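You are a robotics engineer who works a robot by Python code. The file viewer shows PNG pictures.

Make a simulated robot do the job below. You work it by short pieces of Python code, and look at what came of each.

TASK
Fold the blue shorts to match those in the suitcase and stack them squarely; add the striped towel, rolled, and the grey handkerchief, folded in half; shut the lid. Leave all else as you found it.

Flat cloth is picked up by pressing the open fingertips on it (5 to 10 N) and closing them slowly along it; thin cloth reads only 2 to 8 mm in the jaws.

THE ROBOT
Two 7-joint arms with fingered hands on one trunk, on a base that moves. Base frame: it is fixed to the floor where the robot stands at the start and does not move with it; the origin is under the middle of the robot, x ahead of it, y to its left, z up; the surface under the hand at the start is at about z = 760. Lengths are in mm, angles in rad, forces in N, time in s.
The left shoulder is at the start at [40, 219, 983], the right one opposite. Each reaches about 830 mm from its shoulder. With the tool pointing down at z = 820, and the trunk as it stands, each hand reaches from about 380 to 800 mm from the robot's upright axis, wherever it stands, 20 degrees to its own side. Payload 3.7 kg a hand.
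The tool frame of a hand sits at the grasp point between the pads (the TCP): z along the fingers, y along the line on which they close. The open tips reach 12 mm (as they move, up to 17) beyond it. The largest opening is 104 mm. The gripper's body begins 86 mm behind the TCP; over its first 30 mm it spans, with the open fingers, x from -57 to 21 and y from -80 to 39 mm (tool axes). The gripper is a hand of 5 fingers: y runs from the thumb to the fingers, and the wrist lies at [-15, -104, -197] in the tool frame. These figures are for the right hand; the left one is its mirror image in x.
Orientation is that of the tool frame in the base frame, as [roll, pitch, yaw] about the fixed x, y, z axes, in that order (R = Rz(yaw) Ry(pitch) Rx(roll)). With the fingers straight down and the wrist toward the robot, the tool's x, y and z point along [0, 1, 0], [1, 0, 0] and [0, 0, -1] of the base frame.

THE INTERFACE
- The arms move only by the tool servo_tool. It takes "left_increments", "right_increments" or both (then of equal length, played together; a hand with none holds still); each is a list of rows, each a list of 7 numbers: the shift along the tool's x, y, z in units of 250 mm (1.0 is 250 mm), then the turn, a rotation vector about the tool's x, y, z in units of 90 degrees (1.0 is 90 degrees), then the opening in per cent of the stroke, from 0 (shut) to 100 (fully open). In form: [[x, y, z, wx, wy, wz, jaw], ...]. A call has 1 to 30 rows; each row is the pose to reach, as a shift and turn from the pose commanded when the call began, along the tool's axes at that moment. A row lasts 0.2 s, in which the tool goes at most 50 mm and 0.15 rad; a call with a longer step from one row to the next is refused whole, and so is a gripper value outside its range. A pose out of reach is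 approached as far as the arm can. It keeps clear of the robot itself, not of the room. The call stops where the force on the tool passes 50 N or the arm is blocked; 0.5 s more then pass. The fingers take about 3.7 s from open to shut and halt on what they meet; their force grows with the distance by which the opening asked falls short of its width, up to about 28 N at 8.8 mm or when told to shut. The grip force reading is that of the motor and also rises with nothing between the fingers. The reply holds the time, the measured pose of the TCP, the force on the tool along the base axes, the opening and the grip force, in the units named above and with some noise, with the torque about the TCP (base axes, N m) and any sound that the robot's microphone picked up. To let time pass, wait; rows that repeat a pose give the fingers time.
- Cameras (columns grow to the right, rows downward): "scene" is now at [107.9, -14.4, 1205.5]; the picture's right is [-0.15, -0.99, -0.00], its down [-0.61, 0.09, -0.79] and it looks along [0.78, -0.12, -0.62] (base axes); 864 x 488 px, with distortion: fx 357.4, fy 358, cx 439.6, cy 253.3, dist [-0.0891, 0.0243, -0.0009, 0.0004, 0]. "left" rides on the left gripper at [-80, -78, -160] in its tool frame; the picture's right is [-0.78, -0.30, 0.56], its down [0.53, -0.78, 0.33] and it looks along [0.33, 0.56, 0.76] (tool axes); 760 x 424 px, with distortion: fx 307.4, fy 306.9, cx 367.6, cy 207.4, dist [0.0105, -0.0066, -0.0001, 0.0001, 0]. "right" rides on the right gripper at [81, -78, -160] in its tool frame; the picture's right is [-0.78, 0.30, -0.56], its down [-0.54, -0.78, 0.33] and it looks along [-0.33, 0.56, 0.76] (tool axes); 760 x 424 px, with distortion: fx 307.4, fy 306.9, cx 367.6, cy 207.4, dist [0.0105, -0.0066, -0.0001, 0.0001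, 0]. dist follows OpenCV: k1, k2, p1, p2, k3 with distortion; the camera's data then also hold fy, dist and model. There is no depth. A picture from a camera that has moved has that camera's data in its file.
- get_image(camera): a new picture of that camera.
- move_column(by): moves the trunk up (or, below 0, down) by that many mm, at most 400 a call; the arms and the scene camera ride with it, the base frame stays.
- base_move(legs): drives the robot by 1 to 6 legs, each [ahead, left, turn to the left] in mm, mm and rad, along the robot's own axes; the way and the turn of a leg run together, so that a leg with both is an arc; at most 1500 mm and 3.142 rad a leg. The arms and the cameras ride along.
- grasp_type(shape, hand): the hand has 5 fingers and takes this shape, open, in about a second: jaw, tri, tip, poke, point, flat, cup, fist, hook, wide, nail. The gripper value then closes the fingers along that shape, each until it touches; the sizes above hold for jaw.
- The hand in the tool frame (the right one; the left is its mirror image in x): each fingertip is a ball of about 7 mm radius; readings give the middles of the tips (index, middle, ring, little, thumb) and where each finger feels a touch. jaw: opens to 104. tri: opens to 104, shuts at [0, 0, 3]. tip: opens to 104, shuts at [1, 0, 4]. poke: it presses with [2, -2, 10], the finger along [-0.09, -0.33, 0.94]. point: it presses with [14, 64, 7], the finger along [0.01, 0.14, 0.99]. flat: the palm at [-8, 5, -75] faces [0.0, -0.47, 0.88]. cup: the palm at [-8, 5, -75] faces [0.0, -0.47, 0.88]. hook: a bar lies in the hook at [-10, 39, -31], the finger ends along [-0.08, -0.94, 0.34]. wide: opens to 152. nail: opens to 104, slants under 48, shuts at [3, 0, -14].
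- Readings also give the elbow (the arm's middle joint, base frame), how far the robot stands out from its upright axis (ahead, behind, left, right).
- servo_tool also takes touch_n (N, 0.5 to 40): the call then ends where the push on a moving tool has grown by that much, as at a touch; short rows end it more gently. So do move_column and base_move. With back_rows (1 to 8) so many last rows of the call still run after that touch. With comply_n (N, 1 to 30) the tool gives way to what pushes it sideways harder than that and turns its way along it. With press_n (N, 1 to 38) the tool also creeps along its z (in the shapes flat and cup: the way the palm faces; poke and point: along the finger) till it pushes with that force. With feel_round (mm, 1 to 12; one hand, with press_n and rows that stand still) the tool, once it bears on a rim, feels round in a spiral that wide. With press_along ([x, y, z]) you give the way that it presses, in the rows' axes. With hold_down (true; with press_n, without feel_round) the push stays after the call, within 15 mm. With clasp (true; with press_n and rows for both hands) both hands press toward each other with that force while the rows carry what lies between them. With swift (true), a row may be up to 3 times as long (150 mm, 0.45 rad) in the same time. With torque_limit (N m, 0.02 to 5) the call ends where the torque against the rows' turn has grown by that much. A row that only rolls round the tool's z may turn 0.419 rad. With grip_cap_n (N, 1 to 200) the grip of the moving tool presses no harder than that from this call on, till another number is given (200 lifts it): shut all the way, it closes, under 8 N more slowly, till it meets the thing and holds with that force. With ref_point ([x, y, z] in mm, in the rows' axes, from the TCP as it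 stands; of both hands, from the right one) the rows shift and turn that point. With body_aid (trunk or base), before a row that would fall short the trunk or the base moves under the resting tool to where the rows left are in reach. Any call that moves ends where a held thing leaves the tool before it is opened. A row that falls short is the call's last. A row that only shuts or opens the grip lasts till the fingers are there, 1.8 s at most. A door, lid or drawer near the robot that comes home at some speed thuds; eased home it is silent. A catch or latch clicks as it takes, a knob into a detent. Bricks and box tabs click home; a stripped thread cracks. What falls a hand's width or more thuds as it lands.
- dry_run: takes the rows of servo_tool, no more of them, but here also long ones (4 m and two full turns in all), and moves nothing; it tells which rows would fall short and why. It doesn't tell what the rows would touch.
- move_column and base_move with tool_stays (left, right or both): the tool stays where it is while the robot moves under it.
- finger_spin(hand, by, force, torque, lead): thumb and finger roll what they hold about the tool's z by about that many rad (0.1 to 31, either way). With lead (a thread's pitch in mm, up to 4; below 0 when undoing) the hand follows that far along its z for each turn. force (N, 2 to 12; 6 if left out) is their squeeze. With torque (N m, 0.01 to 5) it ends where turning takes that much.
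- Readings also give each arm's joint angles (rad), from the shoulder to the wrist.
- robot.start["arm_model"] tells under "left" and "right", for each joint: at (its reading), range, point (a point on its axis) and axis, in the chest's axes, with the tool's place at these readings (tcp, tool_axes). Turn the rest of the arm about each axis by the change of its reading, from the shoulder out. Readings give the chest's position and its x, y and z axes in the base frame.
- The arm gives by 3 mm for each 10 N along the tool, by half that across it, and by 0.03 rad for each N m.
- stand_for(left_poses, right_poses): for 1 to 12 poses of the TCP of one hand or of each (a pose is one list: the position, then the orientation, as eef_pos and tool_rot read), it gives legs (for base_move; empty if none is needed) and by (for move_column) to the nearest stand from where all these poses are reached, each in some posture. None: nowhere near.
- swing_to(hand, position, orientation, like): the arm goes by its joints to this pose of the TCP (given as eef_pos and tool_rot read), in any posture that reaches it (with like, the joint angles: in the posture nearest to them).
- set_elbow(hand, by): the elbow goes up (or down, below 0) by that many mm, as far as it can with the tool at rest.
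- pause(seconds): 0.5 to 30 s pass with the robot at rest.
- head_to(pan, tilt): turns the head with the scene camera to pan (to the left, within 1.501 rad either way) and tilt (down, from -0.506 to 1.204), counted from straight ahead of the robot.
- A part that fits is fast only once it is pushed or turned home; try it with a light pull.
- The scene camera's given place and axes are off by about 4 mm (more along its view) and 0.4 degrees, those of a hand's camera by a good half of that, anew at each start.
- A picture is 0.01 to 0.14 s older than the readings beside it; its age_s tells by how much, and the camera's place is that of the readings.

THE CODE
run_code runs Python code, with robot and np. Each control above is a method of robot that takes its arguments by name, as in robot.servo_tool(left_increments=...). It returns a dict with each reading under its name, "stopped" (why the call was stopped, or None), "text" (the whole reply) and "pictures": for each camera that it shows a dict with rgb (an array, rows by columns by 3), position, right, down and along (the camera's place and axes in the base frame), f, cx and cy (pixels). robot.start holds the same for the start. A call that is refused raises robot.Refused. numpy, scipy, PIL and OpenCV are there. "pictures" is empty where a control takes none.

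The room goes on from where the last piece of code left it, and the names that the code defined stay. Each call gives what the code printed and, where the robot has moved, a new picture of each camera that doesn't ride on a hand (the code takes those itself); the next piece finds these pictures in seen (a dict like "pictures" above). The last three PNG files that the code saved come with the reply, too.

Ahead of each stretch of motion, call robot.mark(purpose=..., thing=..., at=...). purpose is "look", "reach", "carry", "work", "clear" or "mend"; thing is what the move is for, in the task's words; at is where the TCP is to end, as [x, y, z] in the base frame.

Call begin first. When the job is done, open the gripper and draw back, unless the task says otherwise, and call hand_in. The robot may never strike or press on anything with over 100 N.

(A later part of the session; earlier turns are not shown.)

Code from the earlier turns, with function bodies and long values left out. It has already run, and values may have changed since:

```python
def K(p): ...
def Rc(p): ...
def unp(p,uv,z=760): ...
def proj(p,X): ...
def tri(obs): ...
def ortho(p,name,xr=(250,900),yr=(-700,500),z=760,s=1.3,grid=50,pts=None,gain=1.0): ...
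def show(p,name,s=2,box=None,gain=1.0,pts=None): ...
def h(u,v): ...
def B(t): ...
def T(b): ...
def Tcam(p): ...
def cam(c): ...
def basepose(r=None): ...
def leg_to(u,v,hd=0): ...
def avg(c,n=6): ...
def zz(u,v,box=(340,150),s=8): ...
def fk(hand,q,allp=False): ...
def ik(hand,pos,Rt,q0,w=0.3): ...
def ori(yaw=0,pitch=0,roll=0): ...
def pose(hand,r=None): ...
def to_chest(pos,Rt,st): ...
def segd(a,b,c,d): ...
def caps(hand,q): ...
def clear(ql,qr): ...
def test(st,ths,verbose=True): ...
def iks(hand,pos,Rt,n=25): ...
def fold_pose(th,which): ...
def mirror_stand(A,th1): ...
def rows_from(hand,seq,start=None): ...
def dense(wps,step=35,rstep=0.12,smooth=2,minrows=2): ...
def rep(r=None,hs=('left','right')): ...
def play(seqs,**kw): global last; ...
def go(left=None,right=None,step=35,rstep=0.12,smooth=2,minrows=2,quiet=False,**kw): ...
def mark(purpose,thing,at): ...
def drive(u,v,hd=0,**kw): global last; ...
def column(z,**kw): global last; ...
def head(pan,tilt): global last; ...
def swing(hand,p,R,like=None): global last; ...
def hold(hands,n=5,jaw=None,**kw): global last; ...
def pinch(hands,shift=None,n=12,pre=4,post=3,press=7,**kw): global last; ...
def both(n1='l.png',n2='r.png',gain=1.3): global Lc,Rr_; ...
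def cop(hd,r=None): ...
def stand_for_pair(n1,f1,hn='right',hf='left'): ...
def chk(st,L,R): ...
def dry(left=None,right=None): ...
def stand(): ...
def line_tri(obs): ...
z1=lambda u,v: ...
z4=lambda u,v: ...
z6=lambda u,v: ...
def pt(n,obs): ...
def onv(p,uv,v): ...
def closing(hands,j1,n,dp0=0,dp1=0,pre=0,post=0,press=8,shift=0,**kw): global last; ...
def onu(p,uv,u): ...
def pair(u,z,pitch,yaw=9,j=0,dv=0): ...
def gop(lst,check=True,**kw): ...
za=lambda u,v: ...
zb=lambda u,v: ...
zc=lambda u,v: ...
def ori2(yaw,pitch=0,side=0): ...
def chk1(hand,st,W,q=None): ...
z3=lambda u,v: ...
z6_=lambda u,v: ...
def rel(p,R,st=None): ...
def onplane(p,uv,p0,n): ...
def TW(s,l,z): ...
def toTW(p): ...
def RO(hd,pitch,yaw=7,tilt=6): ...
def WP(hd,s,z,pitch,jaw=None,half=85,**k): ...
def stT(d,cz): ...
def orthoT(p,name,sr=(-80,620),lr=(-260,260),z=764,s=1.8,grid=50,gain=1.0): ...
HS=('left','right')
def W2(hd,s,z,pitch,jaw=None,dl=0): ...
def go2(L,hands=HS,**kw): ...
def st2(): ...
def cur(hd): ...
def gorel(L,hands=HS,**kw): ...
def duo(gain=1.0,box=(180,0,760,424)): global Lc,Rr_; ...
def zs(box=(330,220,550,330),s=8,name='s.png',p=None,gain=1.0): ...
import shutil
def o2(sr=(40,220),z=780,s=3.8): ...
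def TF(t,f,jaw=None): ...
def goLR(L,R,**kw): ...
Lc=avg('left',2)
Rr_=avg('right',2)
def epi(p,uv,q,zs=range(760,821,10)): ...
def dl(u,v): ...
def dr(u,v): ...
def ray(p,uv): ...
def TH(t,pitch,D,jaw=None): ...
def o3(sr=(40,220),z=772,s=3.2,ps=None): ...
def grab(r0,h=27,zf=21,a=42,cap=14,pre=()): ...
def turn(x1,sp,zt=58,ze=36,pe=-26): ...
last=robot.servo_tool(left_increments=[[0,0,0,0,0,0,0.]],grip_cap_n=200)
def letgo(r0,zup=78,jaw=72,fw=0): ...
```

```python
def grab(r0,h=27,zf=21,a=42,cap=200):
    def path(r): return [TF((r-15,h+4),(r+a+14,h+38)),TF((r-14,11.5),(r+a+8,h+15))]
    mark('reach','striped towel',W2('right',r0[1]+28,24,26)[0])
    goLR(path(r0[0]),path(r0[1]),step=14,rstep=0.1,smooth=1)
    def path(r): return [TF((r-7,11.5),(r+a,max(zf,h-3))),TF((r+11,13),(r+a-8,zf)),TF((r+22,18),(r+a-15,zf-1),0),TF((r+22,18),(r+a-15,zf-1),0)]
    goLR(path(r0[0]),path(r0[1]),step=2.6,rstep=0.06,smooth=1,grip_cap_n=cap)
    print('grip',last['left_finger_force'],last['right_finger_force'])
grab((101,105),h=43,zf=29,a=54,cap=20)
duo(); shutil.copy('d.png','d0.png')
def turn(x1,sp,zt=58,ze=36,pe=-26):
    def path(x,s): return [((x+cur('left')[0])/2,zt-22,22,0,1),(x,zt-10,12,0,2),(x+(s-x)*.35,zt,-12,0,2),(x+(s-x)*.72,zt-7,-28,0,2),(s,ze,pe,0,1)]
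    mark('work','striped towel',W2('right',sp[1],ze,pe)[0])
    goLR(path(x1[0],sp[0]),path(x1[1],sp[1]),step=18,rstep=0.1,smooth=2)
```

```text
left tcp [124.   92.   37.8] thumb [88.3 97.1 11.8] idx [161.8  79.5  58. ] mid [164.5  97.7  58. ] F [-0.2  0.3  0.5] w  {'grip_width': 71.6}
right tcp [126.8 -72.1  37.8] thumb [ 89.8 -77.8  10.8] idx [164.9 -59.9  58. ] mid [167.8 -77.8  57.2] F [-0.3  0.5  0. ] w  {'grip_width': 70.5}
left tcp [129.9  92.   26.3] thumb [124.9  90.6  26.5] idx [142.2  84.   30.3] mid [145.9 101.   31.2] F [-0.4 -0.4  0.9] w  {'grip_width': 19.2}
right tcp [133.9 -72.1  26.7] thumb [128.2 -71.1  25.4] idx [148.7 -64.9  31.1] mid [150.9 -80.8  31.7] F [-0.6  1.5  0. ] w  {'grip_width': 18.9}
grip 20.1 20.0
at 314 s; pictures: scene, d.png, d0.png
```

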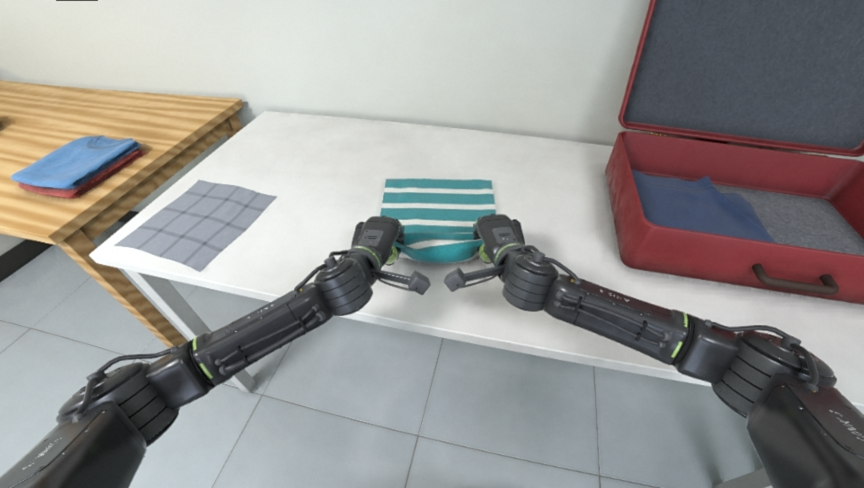

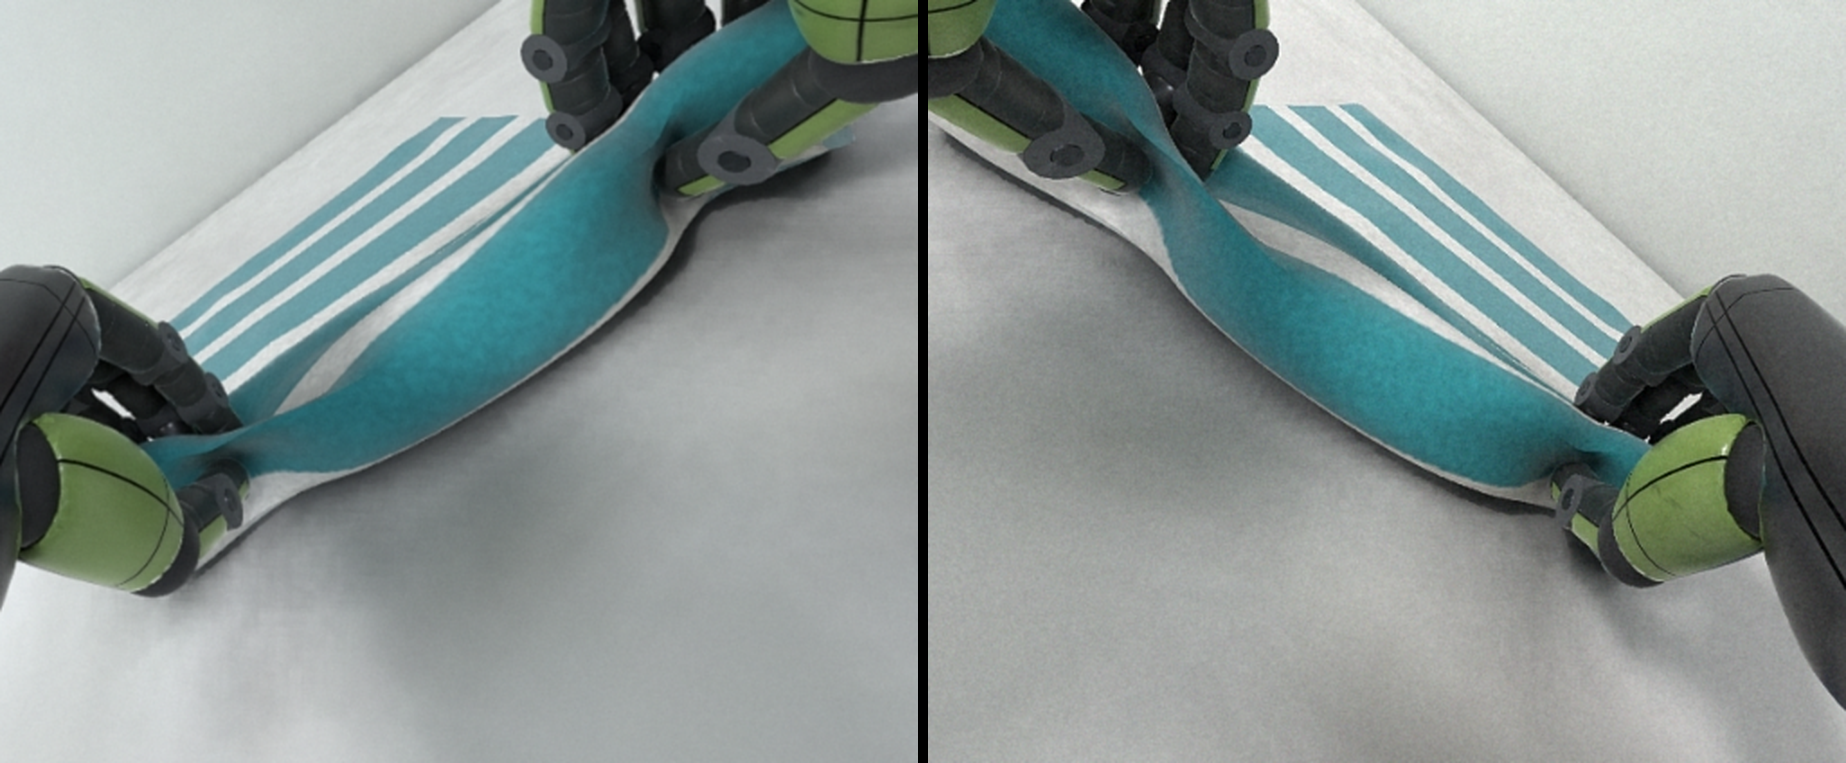

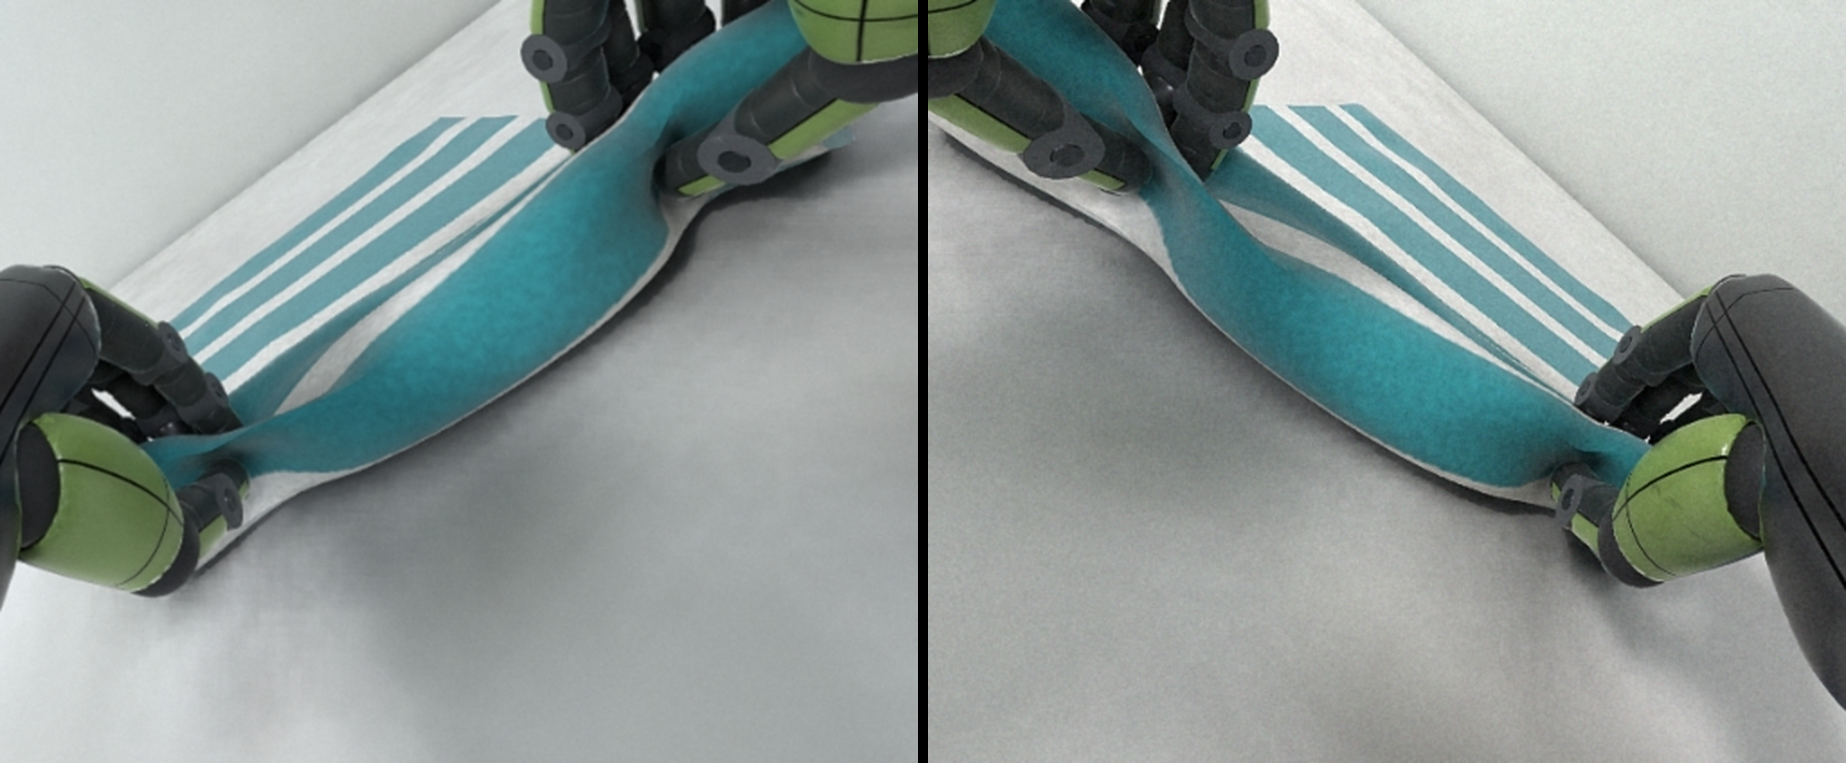

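```python
turn((76,84),(150,152),zt=64,ze=45)
duo(); shutil.copy('d.png','d0.png'); o3((60,220),775,ps=(Lc,Rr_))
```

```text
left tcp [150.9  93.4  44.8] thumb [146.2  91.5  45.8] idx [158.4  85.4  37.6] mid [159.1 103.1  34.8] F [ 0.2 -0.5  0.7] w  {'grip_width': 5.7}
right tcp [152.6 -72.5  44.5] thumb [143.6 -71.7  46.6] idx [160.2 -64.8  36.7] mid [160.8 -81.   36.2] F [ 0.2  0.2 -0.3] w  {'grip_width': 5.7}
cams [array([146.,  40., 990.]), array([147., -20., 992.])]
at 317 s; pictures: scene, d.png, d0.png, o.png
```

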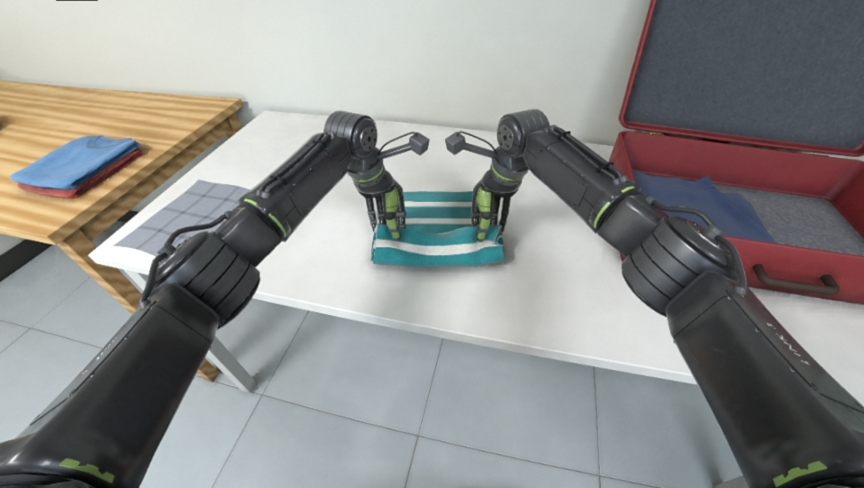

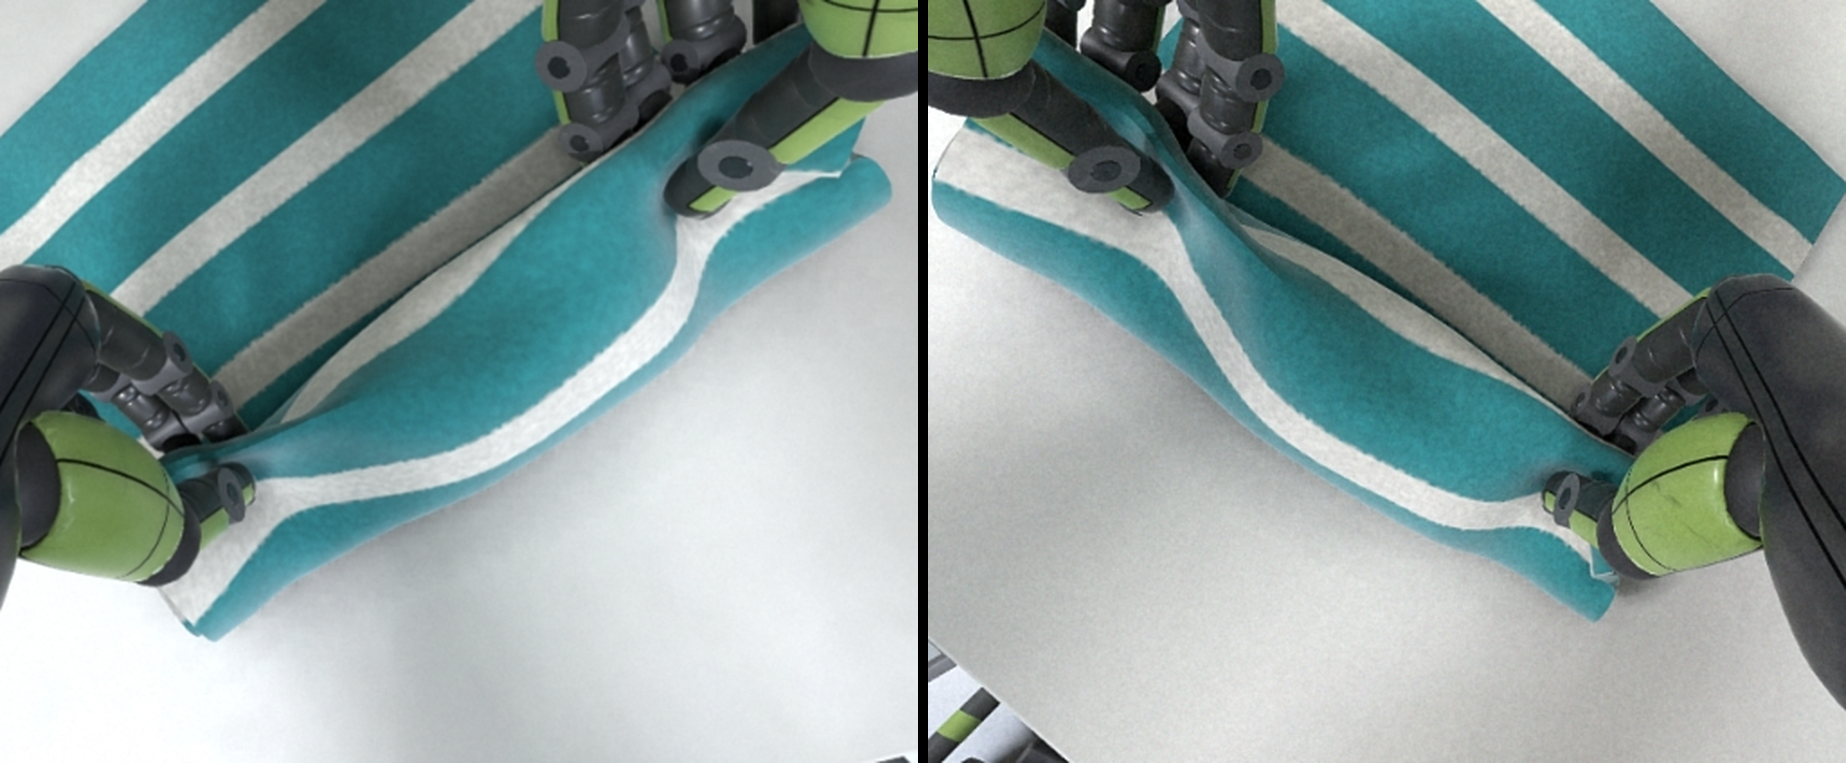

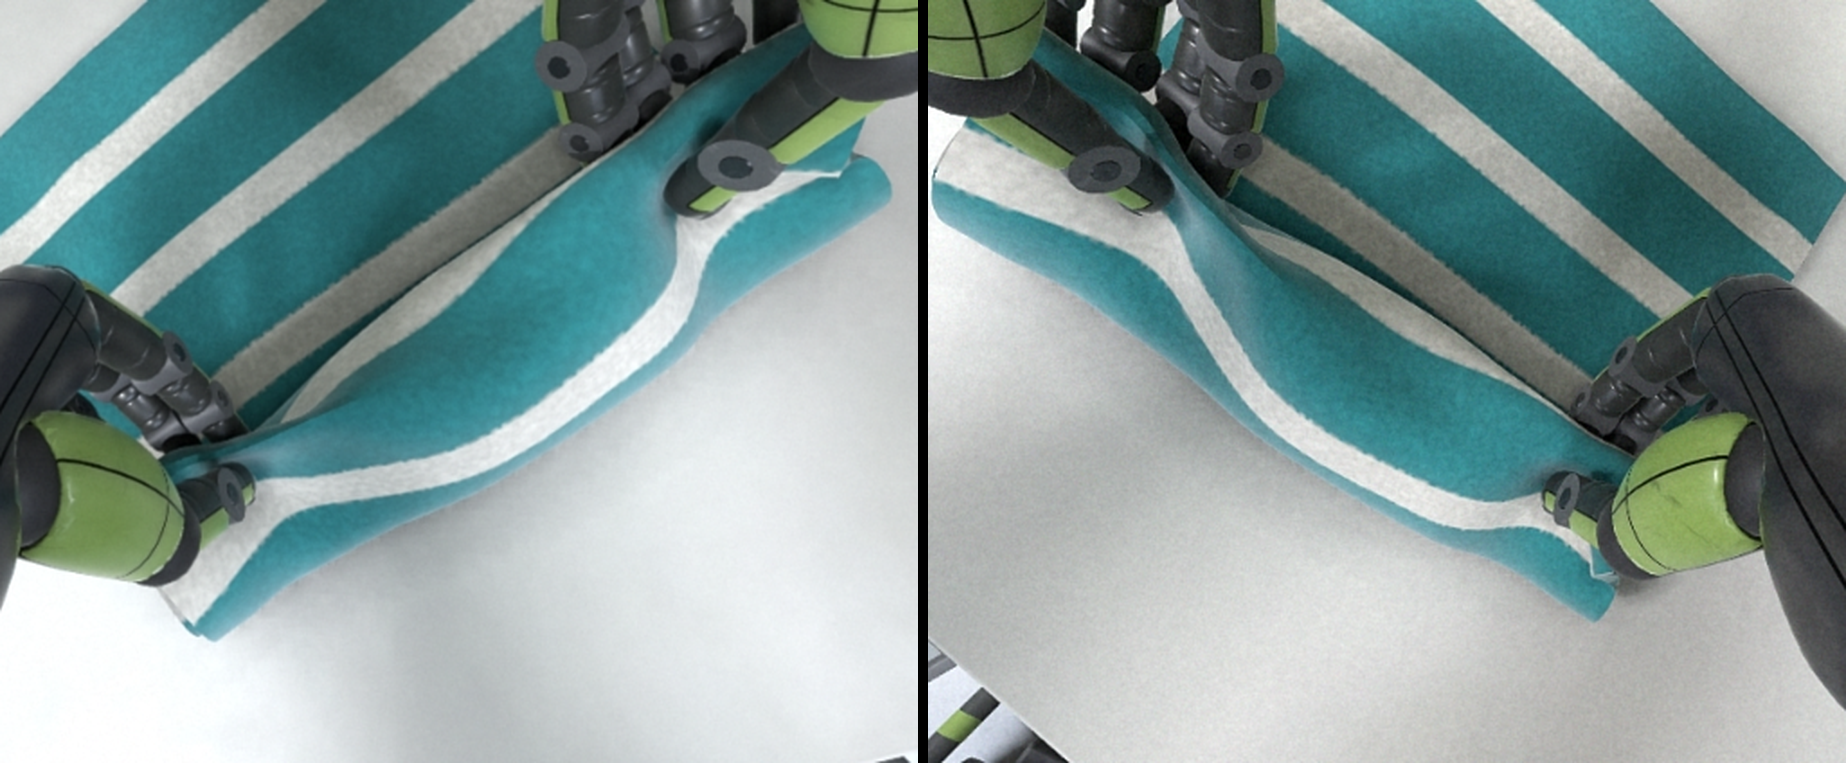

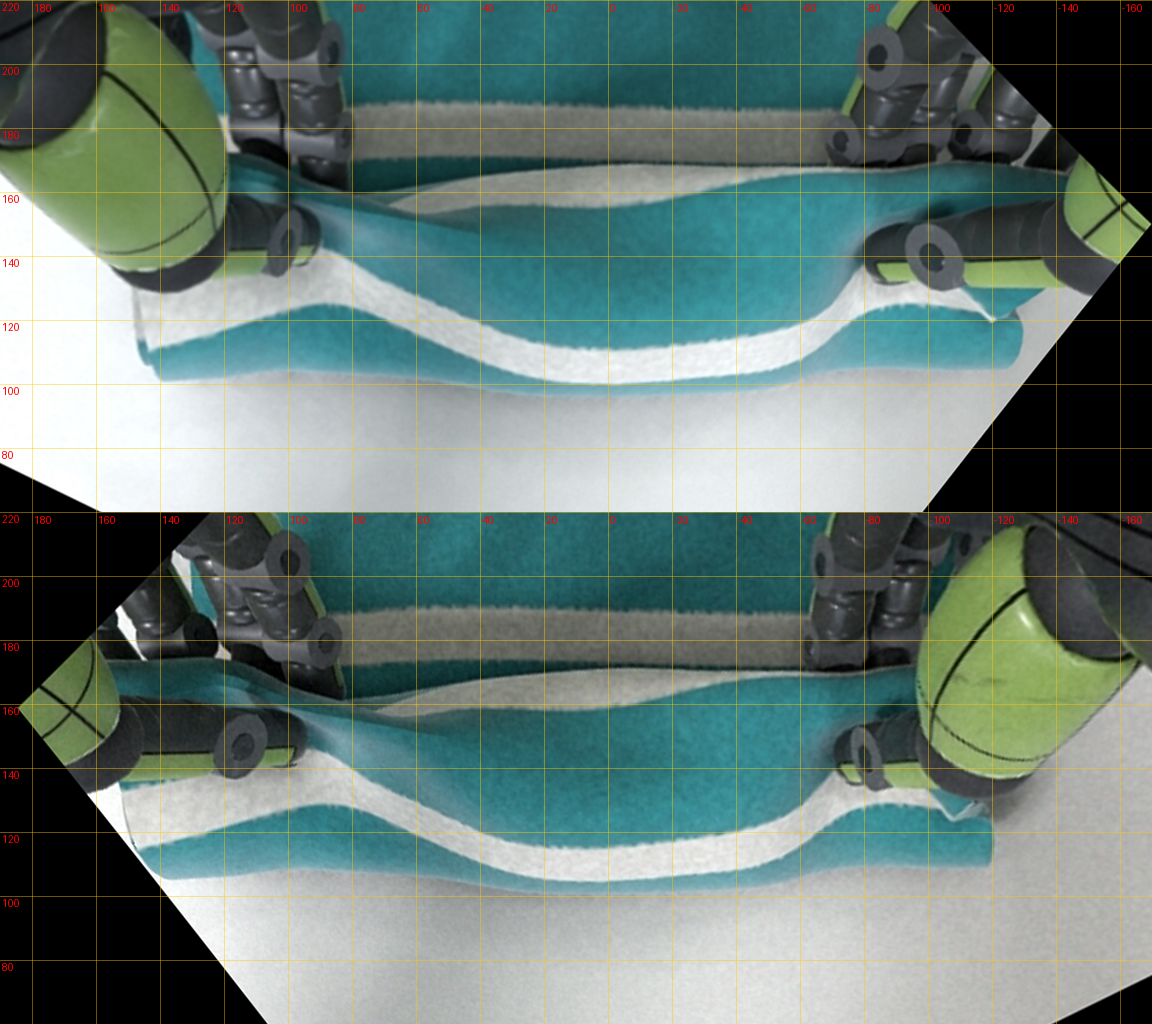

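```python
letgo((112,115),zup=86,jaw=78,fw=8)
duo(); S=avg('scene',2); zs((340,175,540,295),7); o3((60,260),775,ps=(Lc,Rr_))
```

```text
left tcp [137.2  92.2  86.7] thumb [94.3 97.9 64. ] idx [180.5  80.3 102.4] mid [183.   96.7 102. ] F [-0.3 -0.1  0.3] w  {'grip_width': 82.6}
right tcp [140.6 -71.9  86.1] thumb [ 98.3 -79.1  62.6] idx [183.5 -59.8 102. ] mid [186.4 -76.6 101.8] F [0.1 0.7 0.3] w  {'grip_width': 81.0}
cams [array([-10.,  38., 959.]), array([ -7., -19., 962.])]
at 320 s; pictures: scene, d.png, s.png, o.png
```

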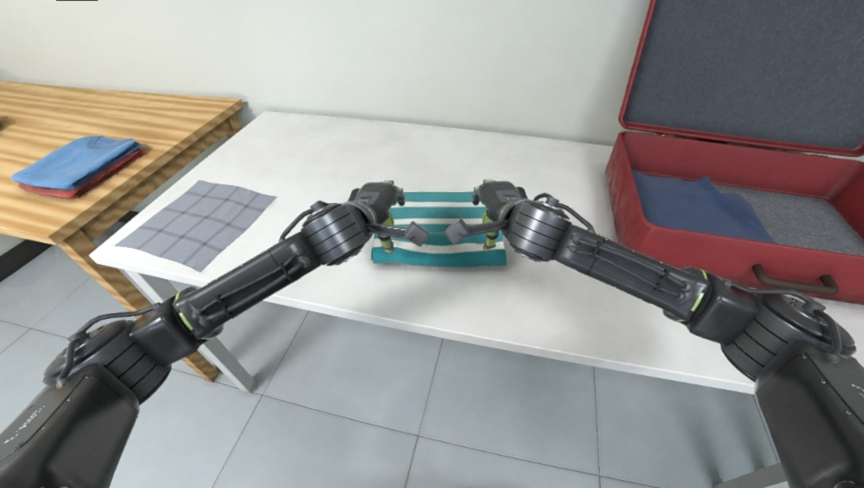

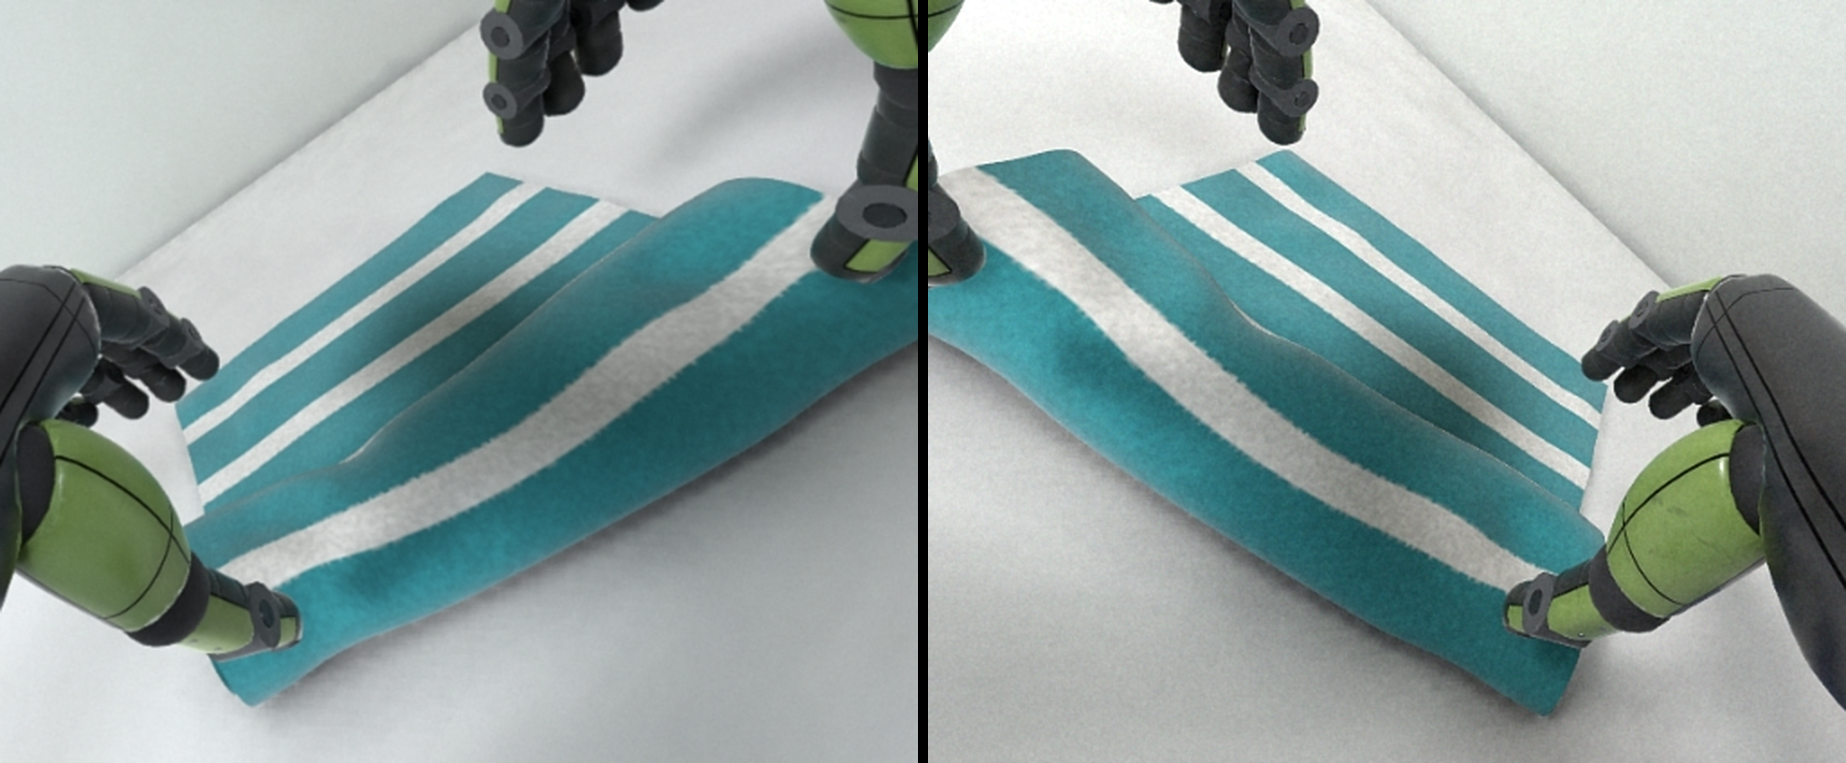

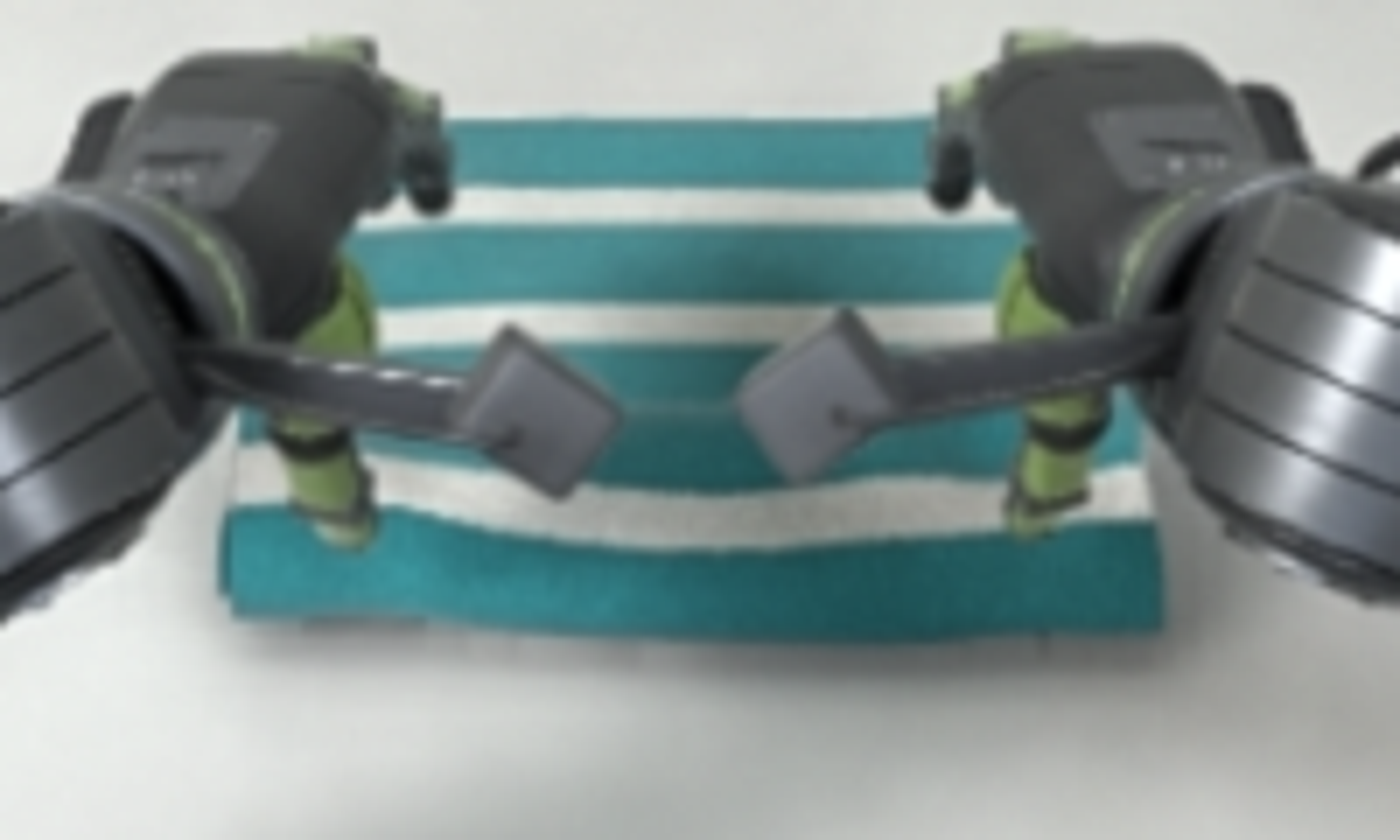

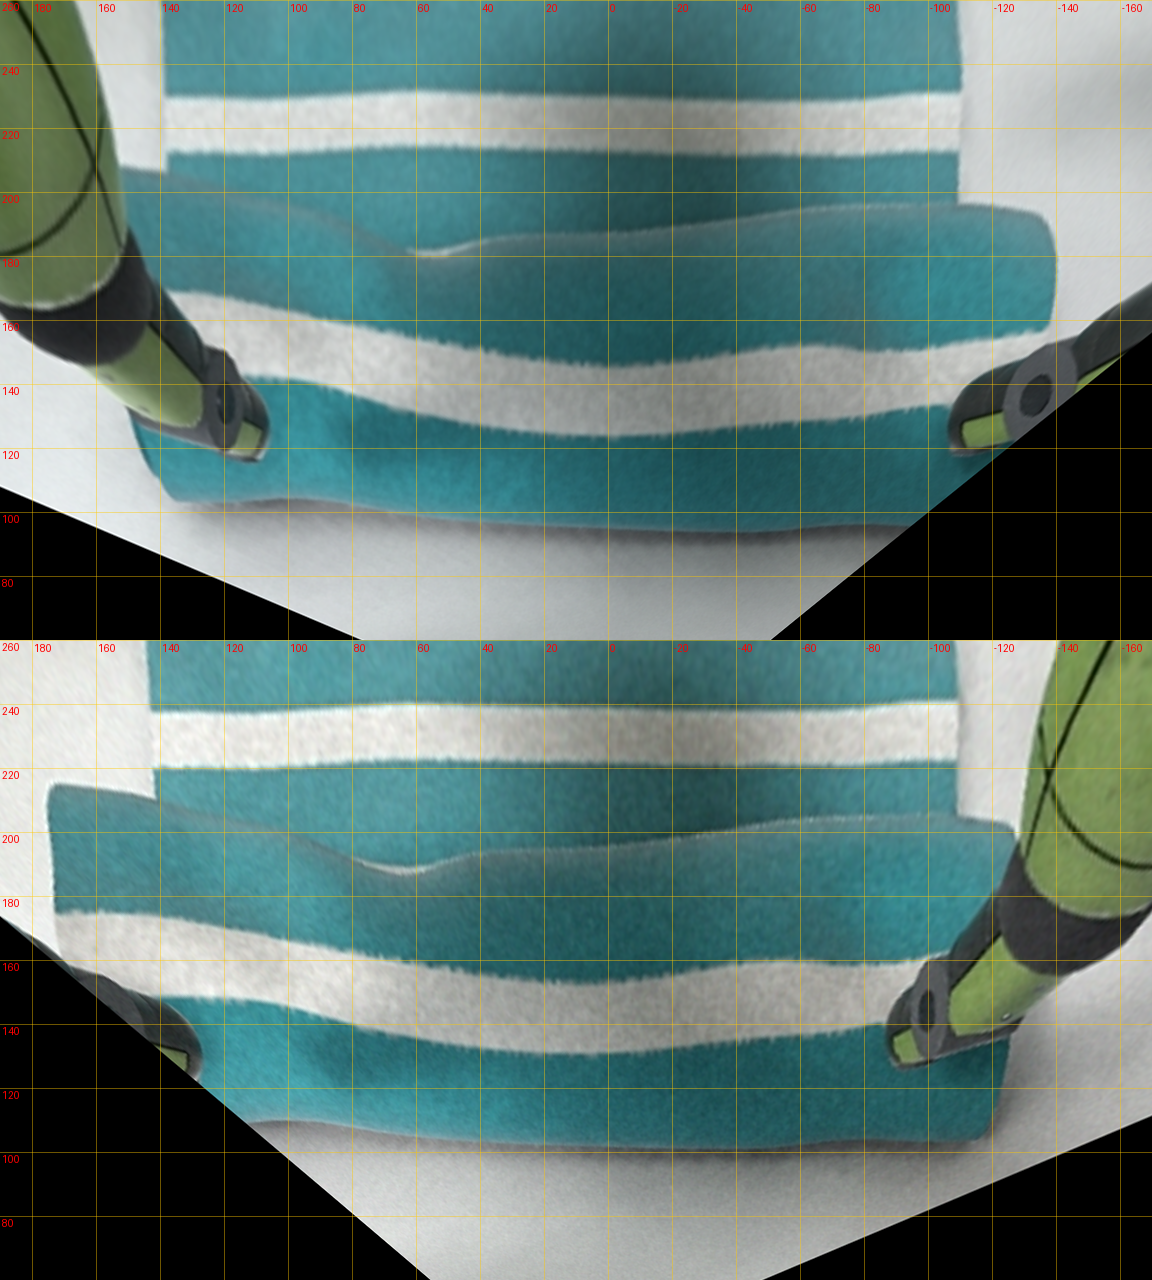

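```python
grab((109,106),h=48,zf=33,a=56,cap=18)
duo(); shutil.copy('d.png','d0.png')
if min(last['left_grip_width'],last['right_grip_width'])>8:
    turn((82,80),(158,158),zt=66,ze=47)
    duo(); o3((60,220),775,ps=(Lc,))
```

```text
left tcp [132.2  92.1  38.9] thumb [95.8 97.5 11.3] idx [170.4  80.5  60.7] mid [173.4  98.   60.4] F [-0.5  0.   0.4] w  {'grip_width': 75.9}
right tcp [128.9 -72.   40.6] thumb [ 92.9 -77.2  11.8] idx [167.  -60.1  61.9] mid [169.8 -77.2  62.3] F [0.4 0.4 0.2] w  {'grip_width': 76.1}
left tcp [137.2  91.   29. ] thumb [123.4  92.5  14.1] idx [147.8  82.5  30.1] mid [150.1 100.7  31.1] F [-0.7 -0.2  0.9] w  {'grip_width': 4.1}
right tcp [135.8 -71.6  28.5] thumb [124.9 -73.7  14.9] idx [146.6 -63.4  30.9] mid [146.7 -80.   29.5] F [0.3 1.2 1.7] w  {'grip_width': 4.6}
grip 0.1 0.0
at 324 s; pictures: scene, d.png, d0.png
```

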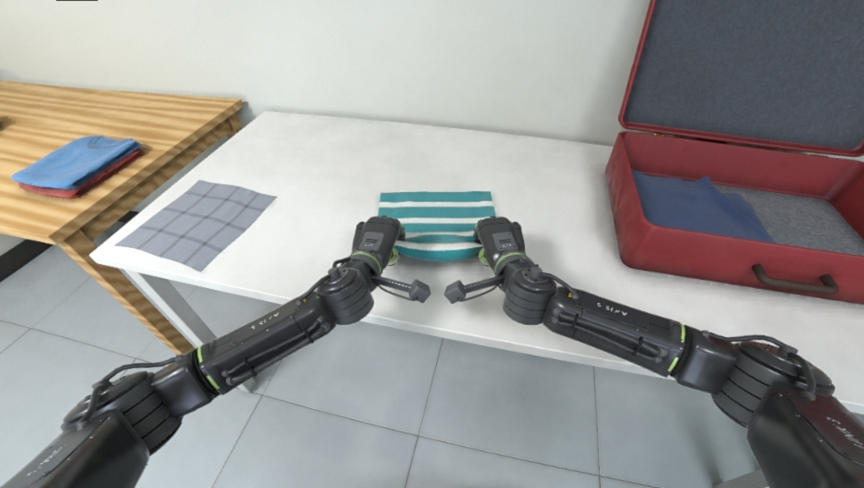

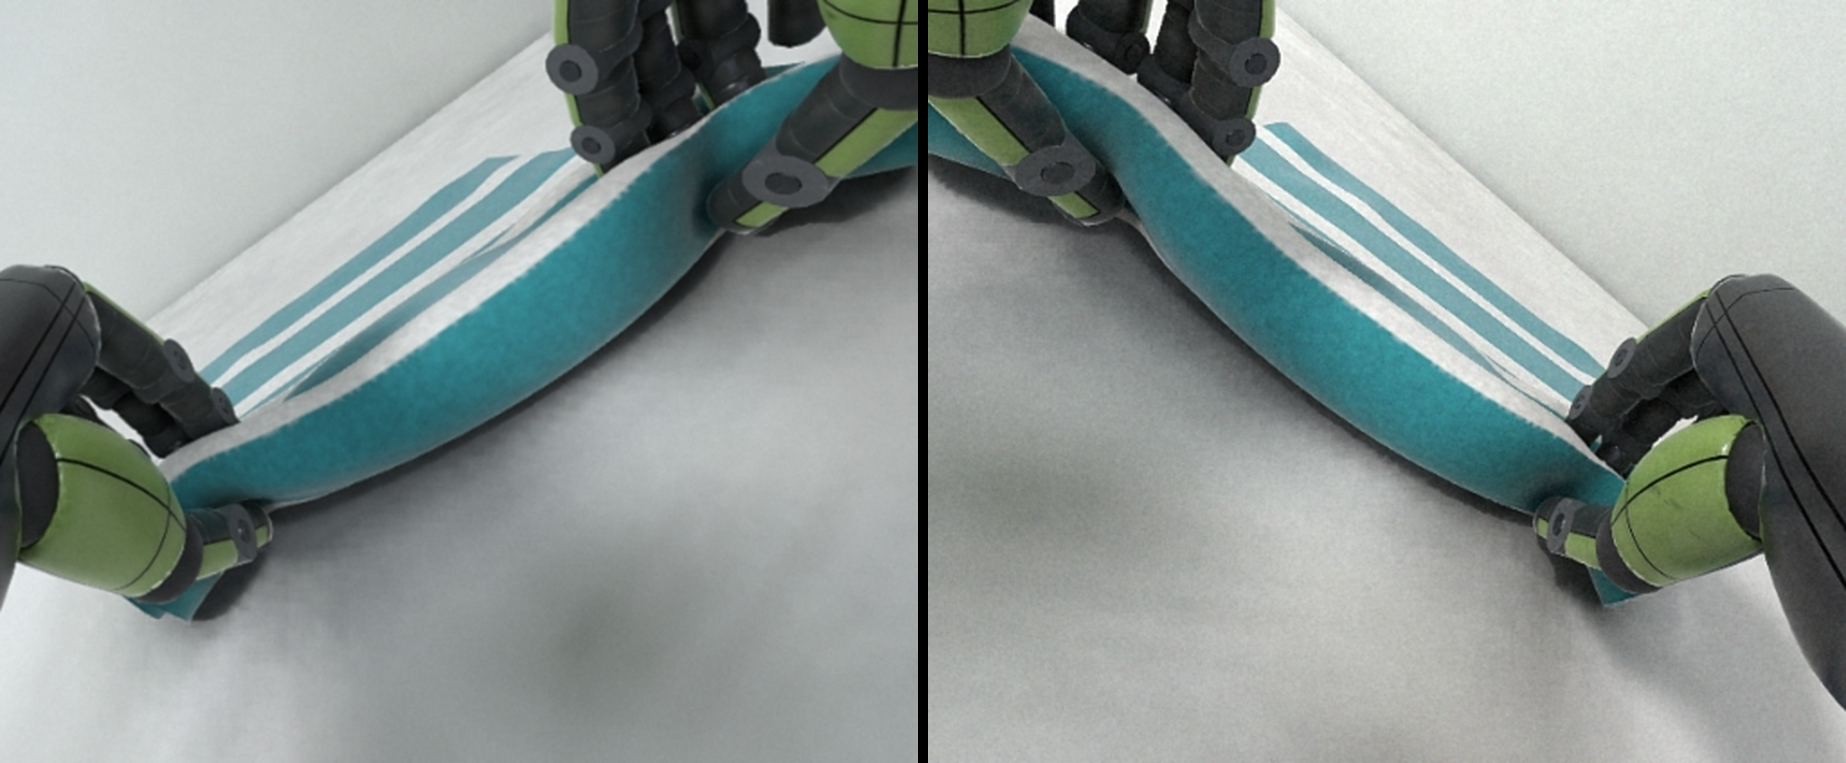

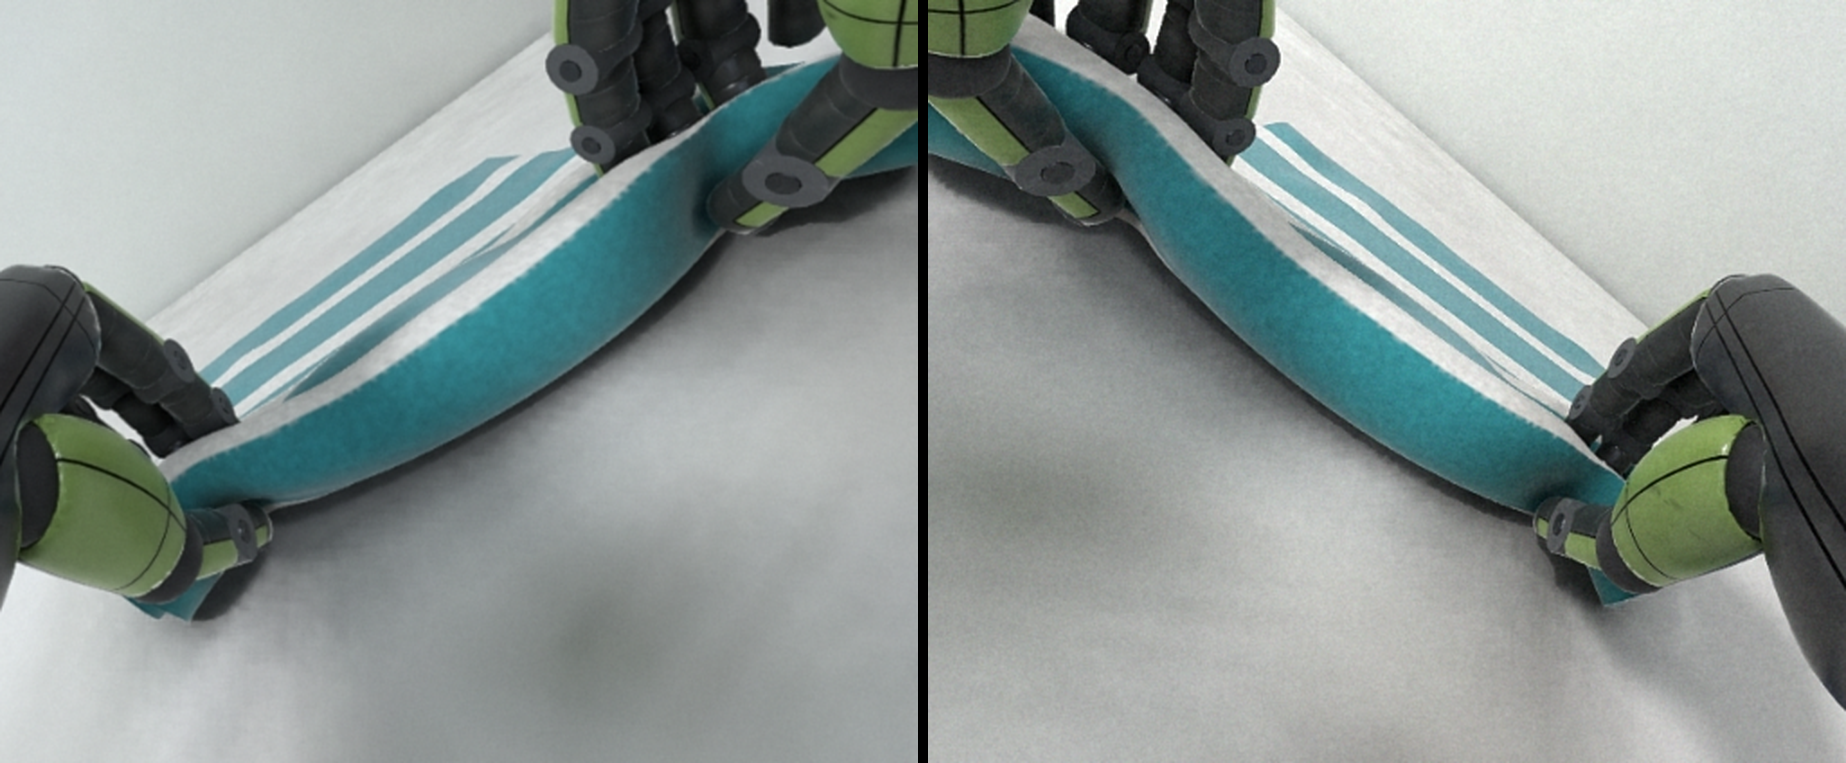

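```python
turn((82,80),(158,158),zt=66,ze=47)
duo(); o3((60,220),775,ps=(Lc,))
```

```text
left tcp [159.2  93.6  45.6] thumb [141.7  93.9  49.8] idx [161.5  86.4  39.5] mid [160.9 104.   38. ] F [ 0.1 -0.3  0.5] w  {'grip_width': 0.0}
right tcp [158.1 -73.6  45.8] thumb [142.5 -73.9  48.1] idx [159.9 -66.9  40.6] mid [160.2 -82.5  37.6] F [-0.3  0.5 -0.4] w  {'grip_width': 0.0}
cams [array([154.,  40., 990.])]
at 328 s; pictures: scene, d.png, o.png
```

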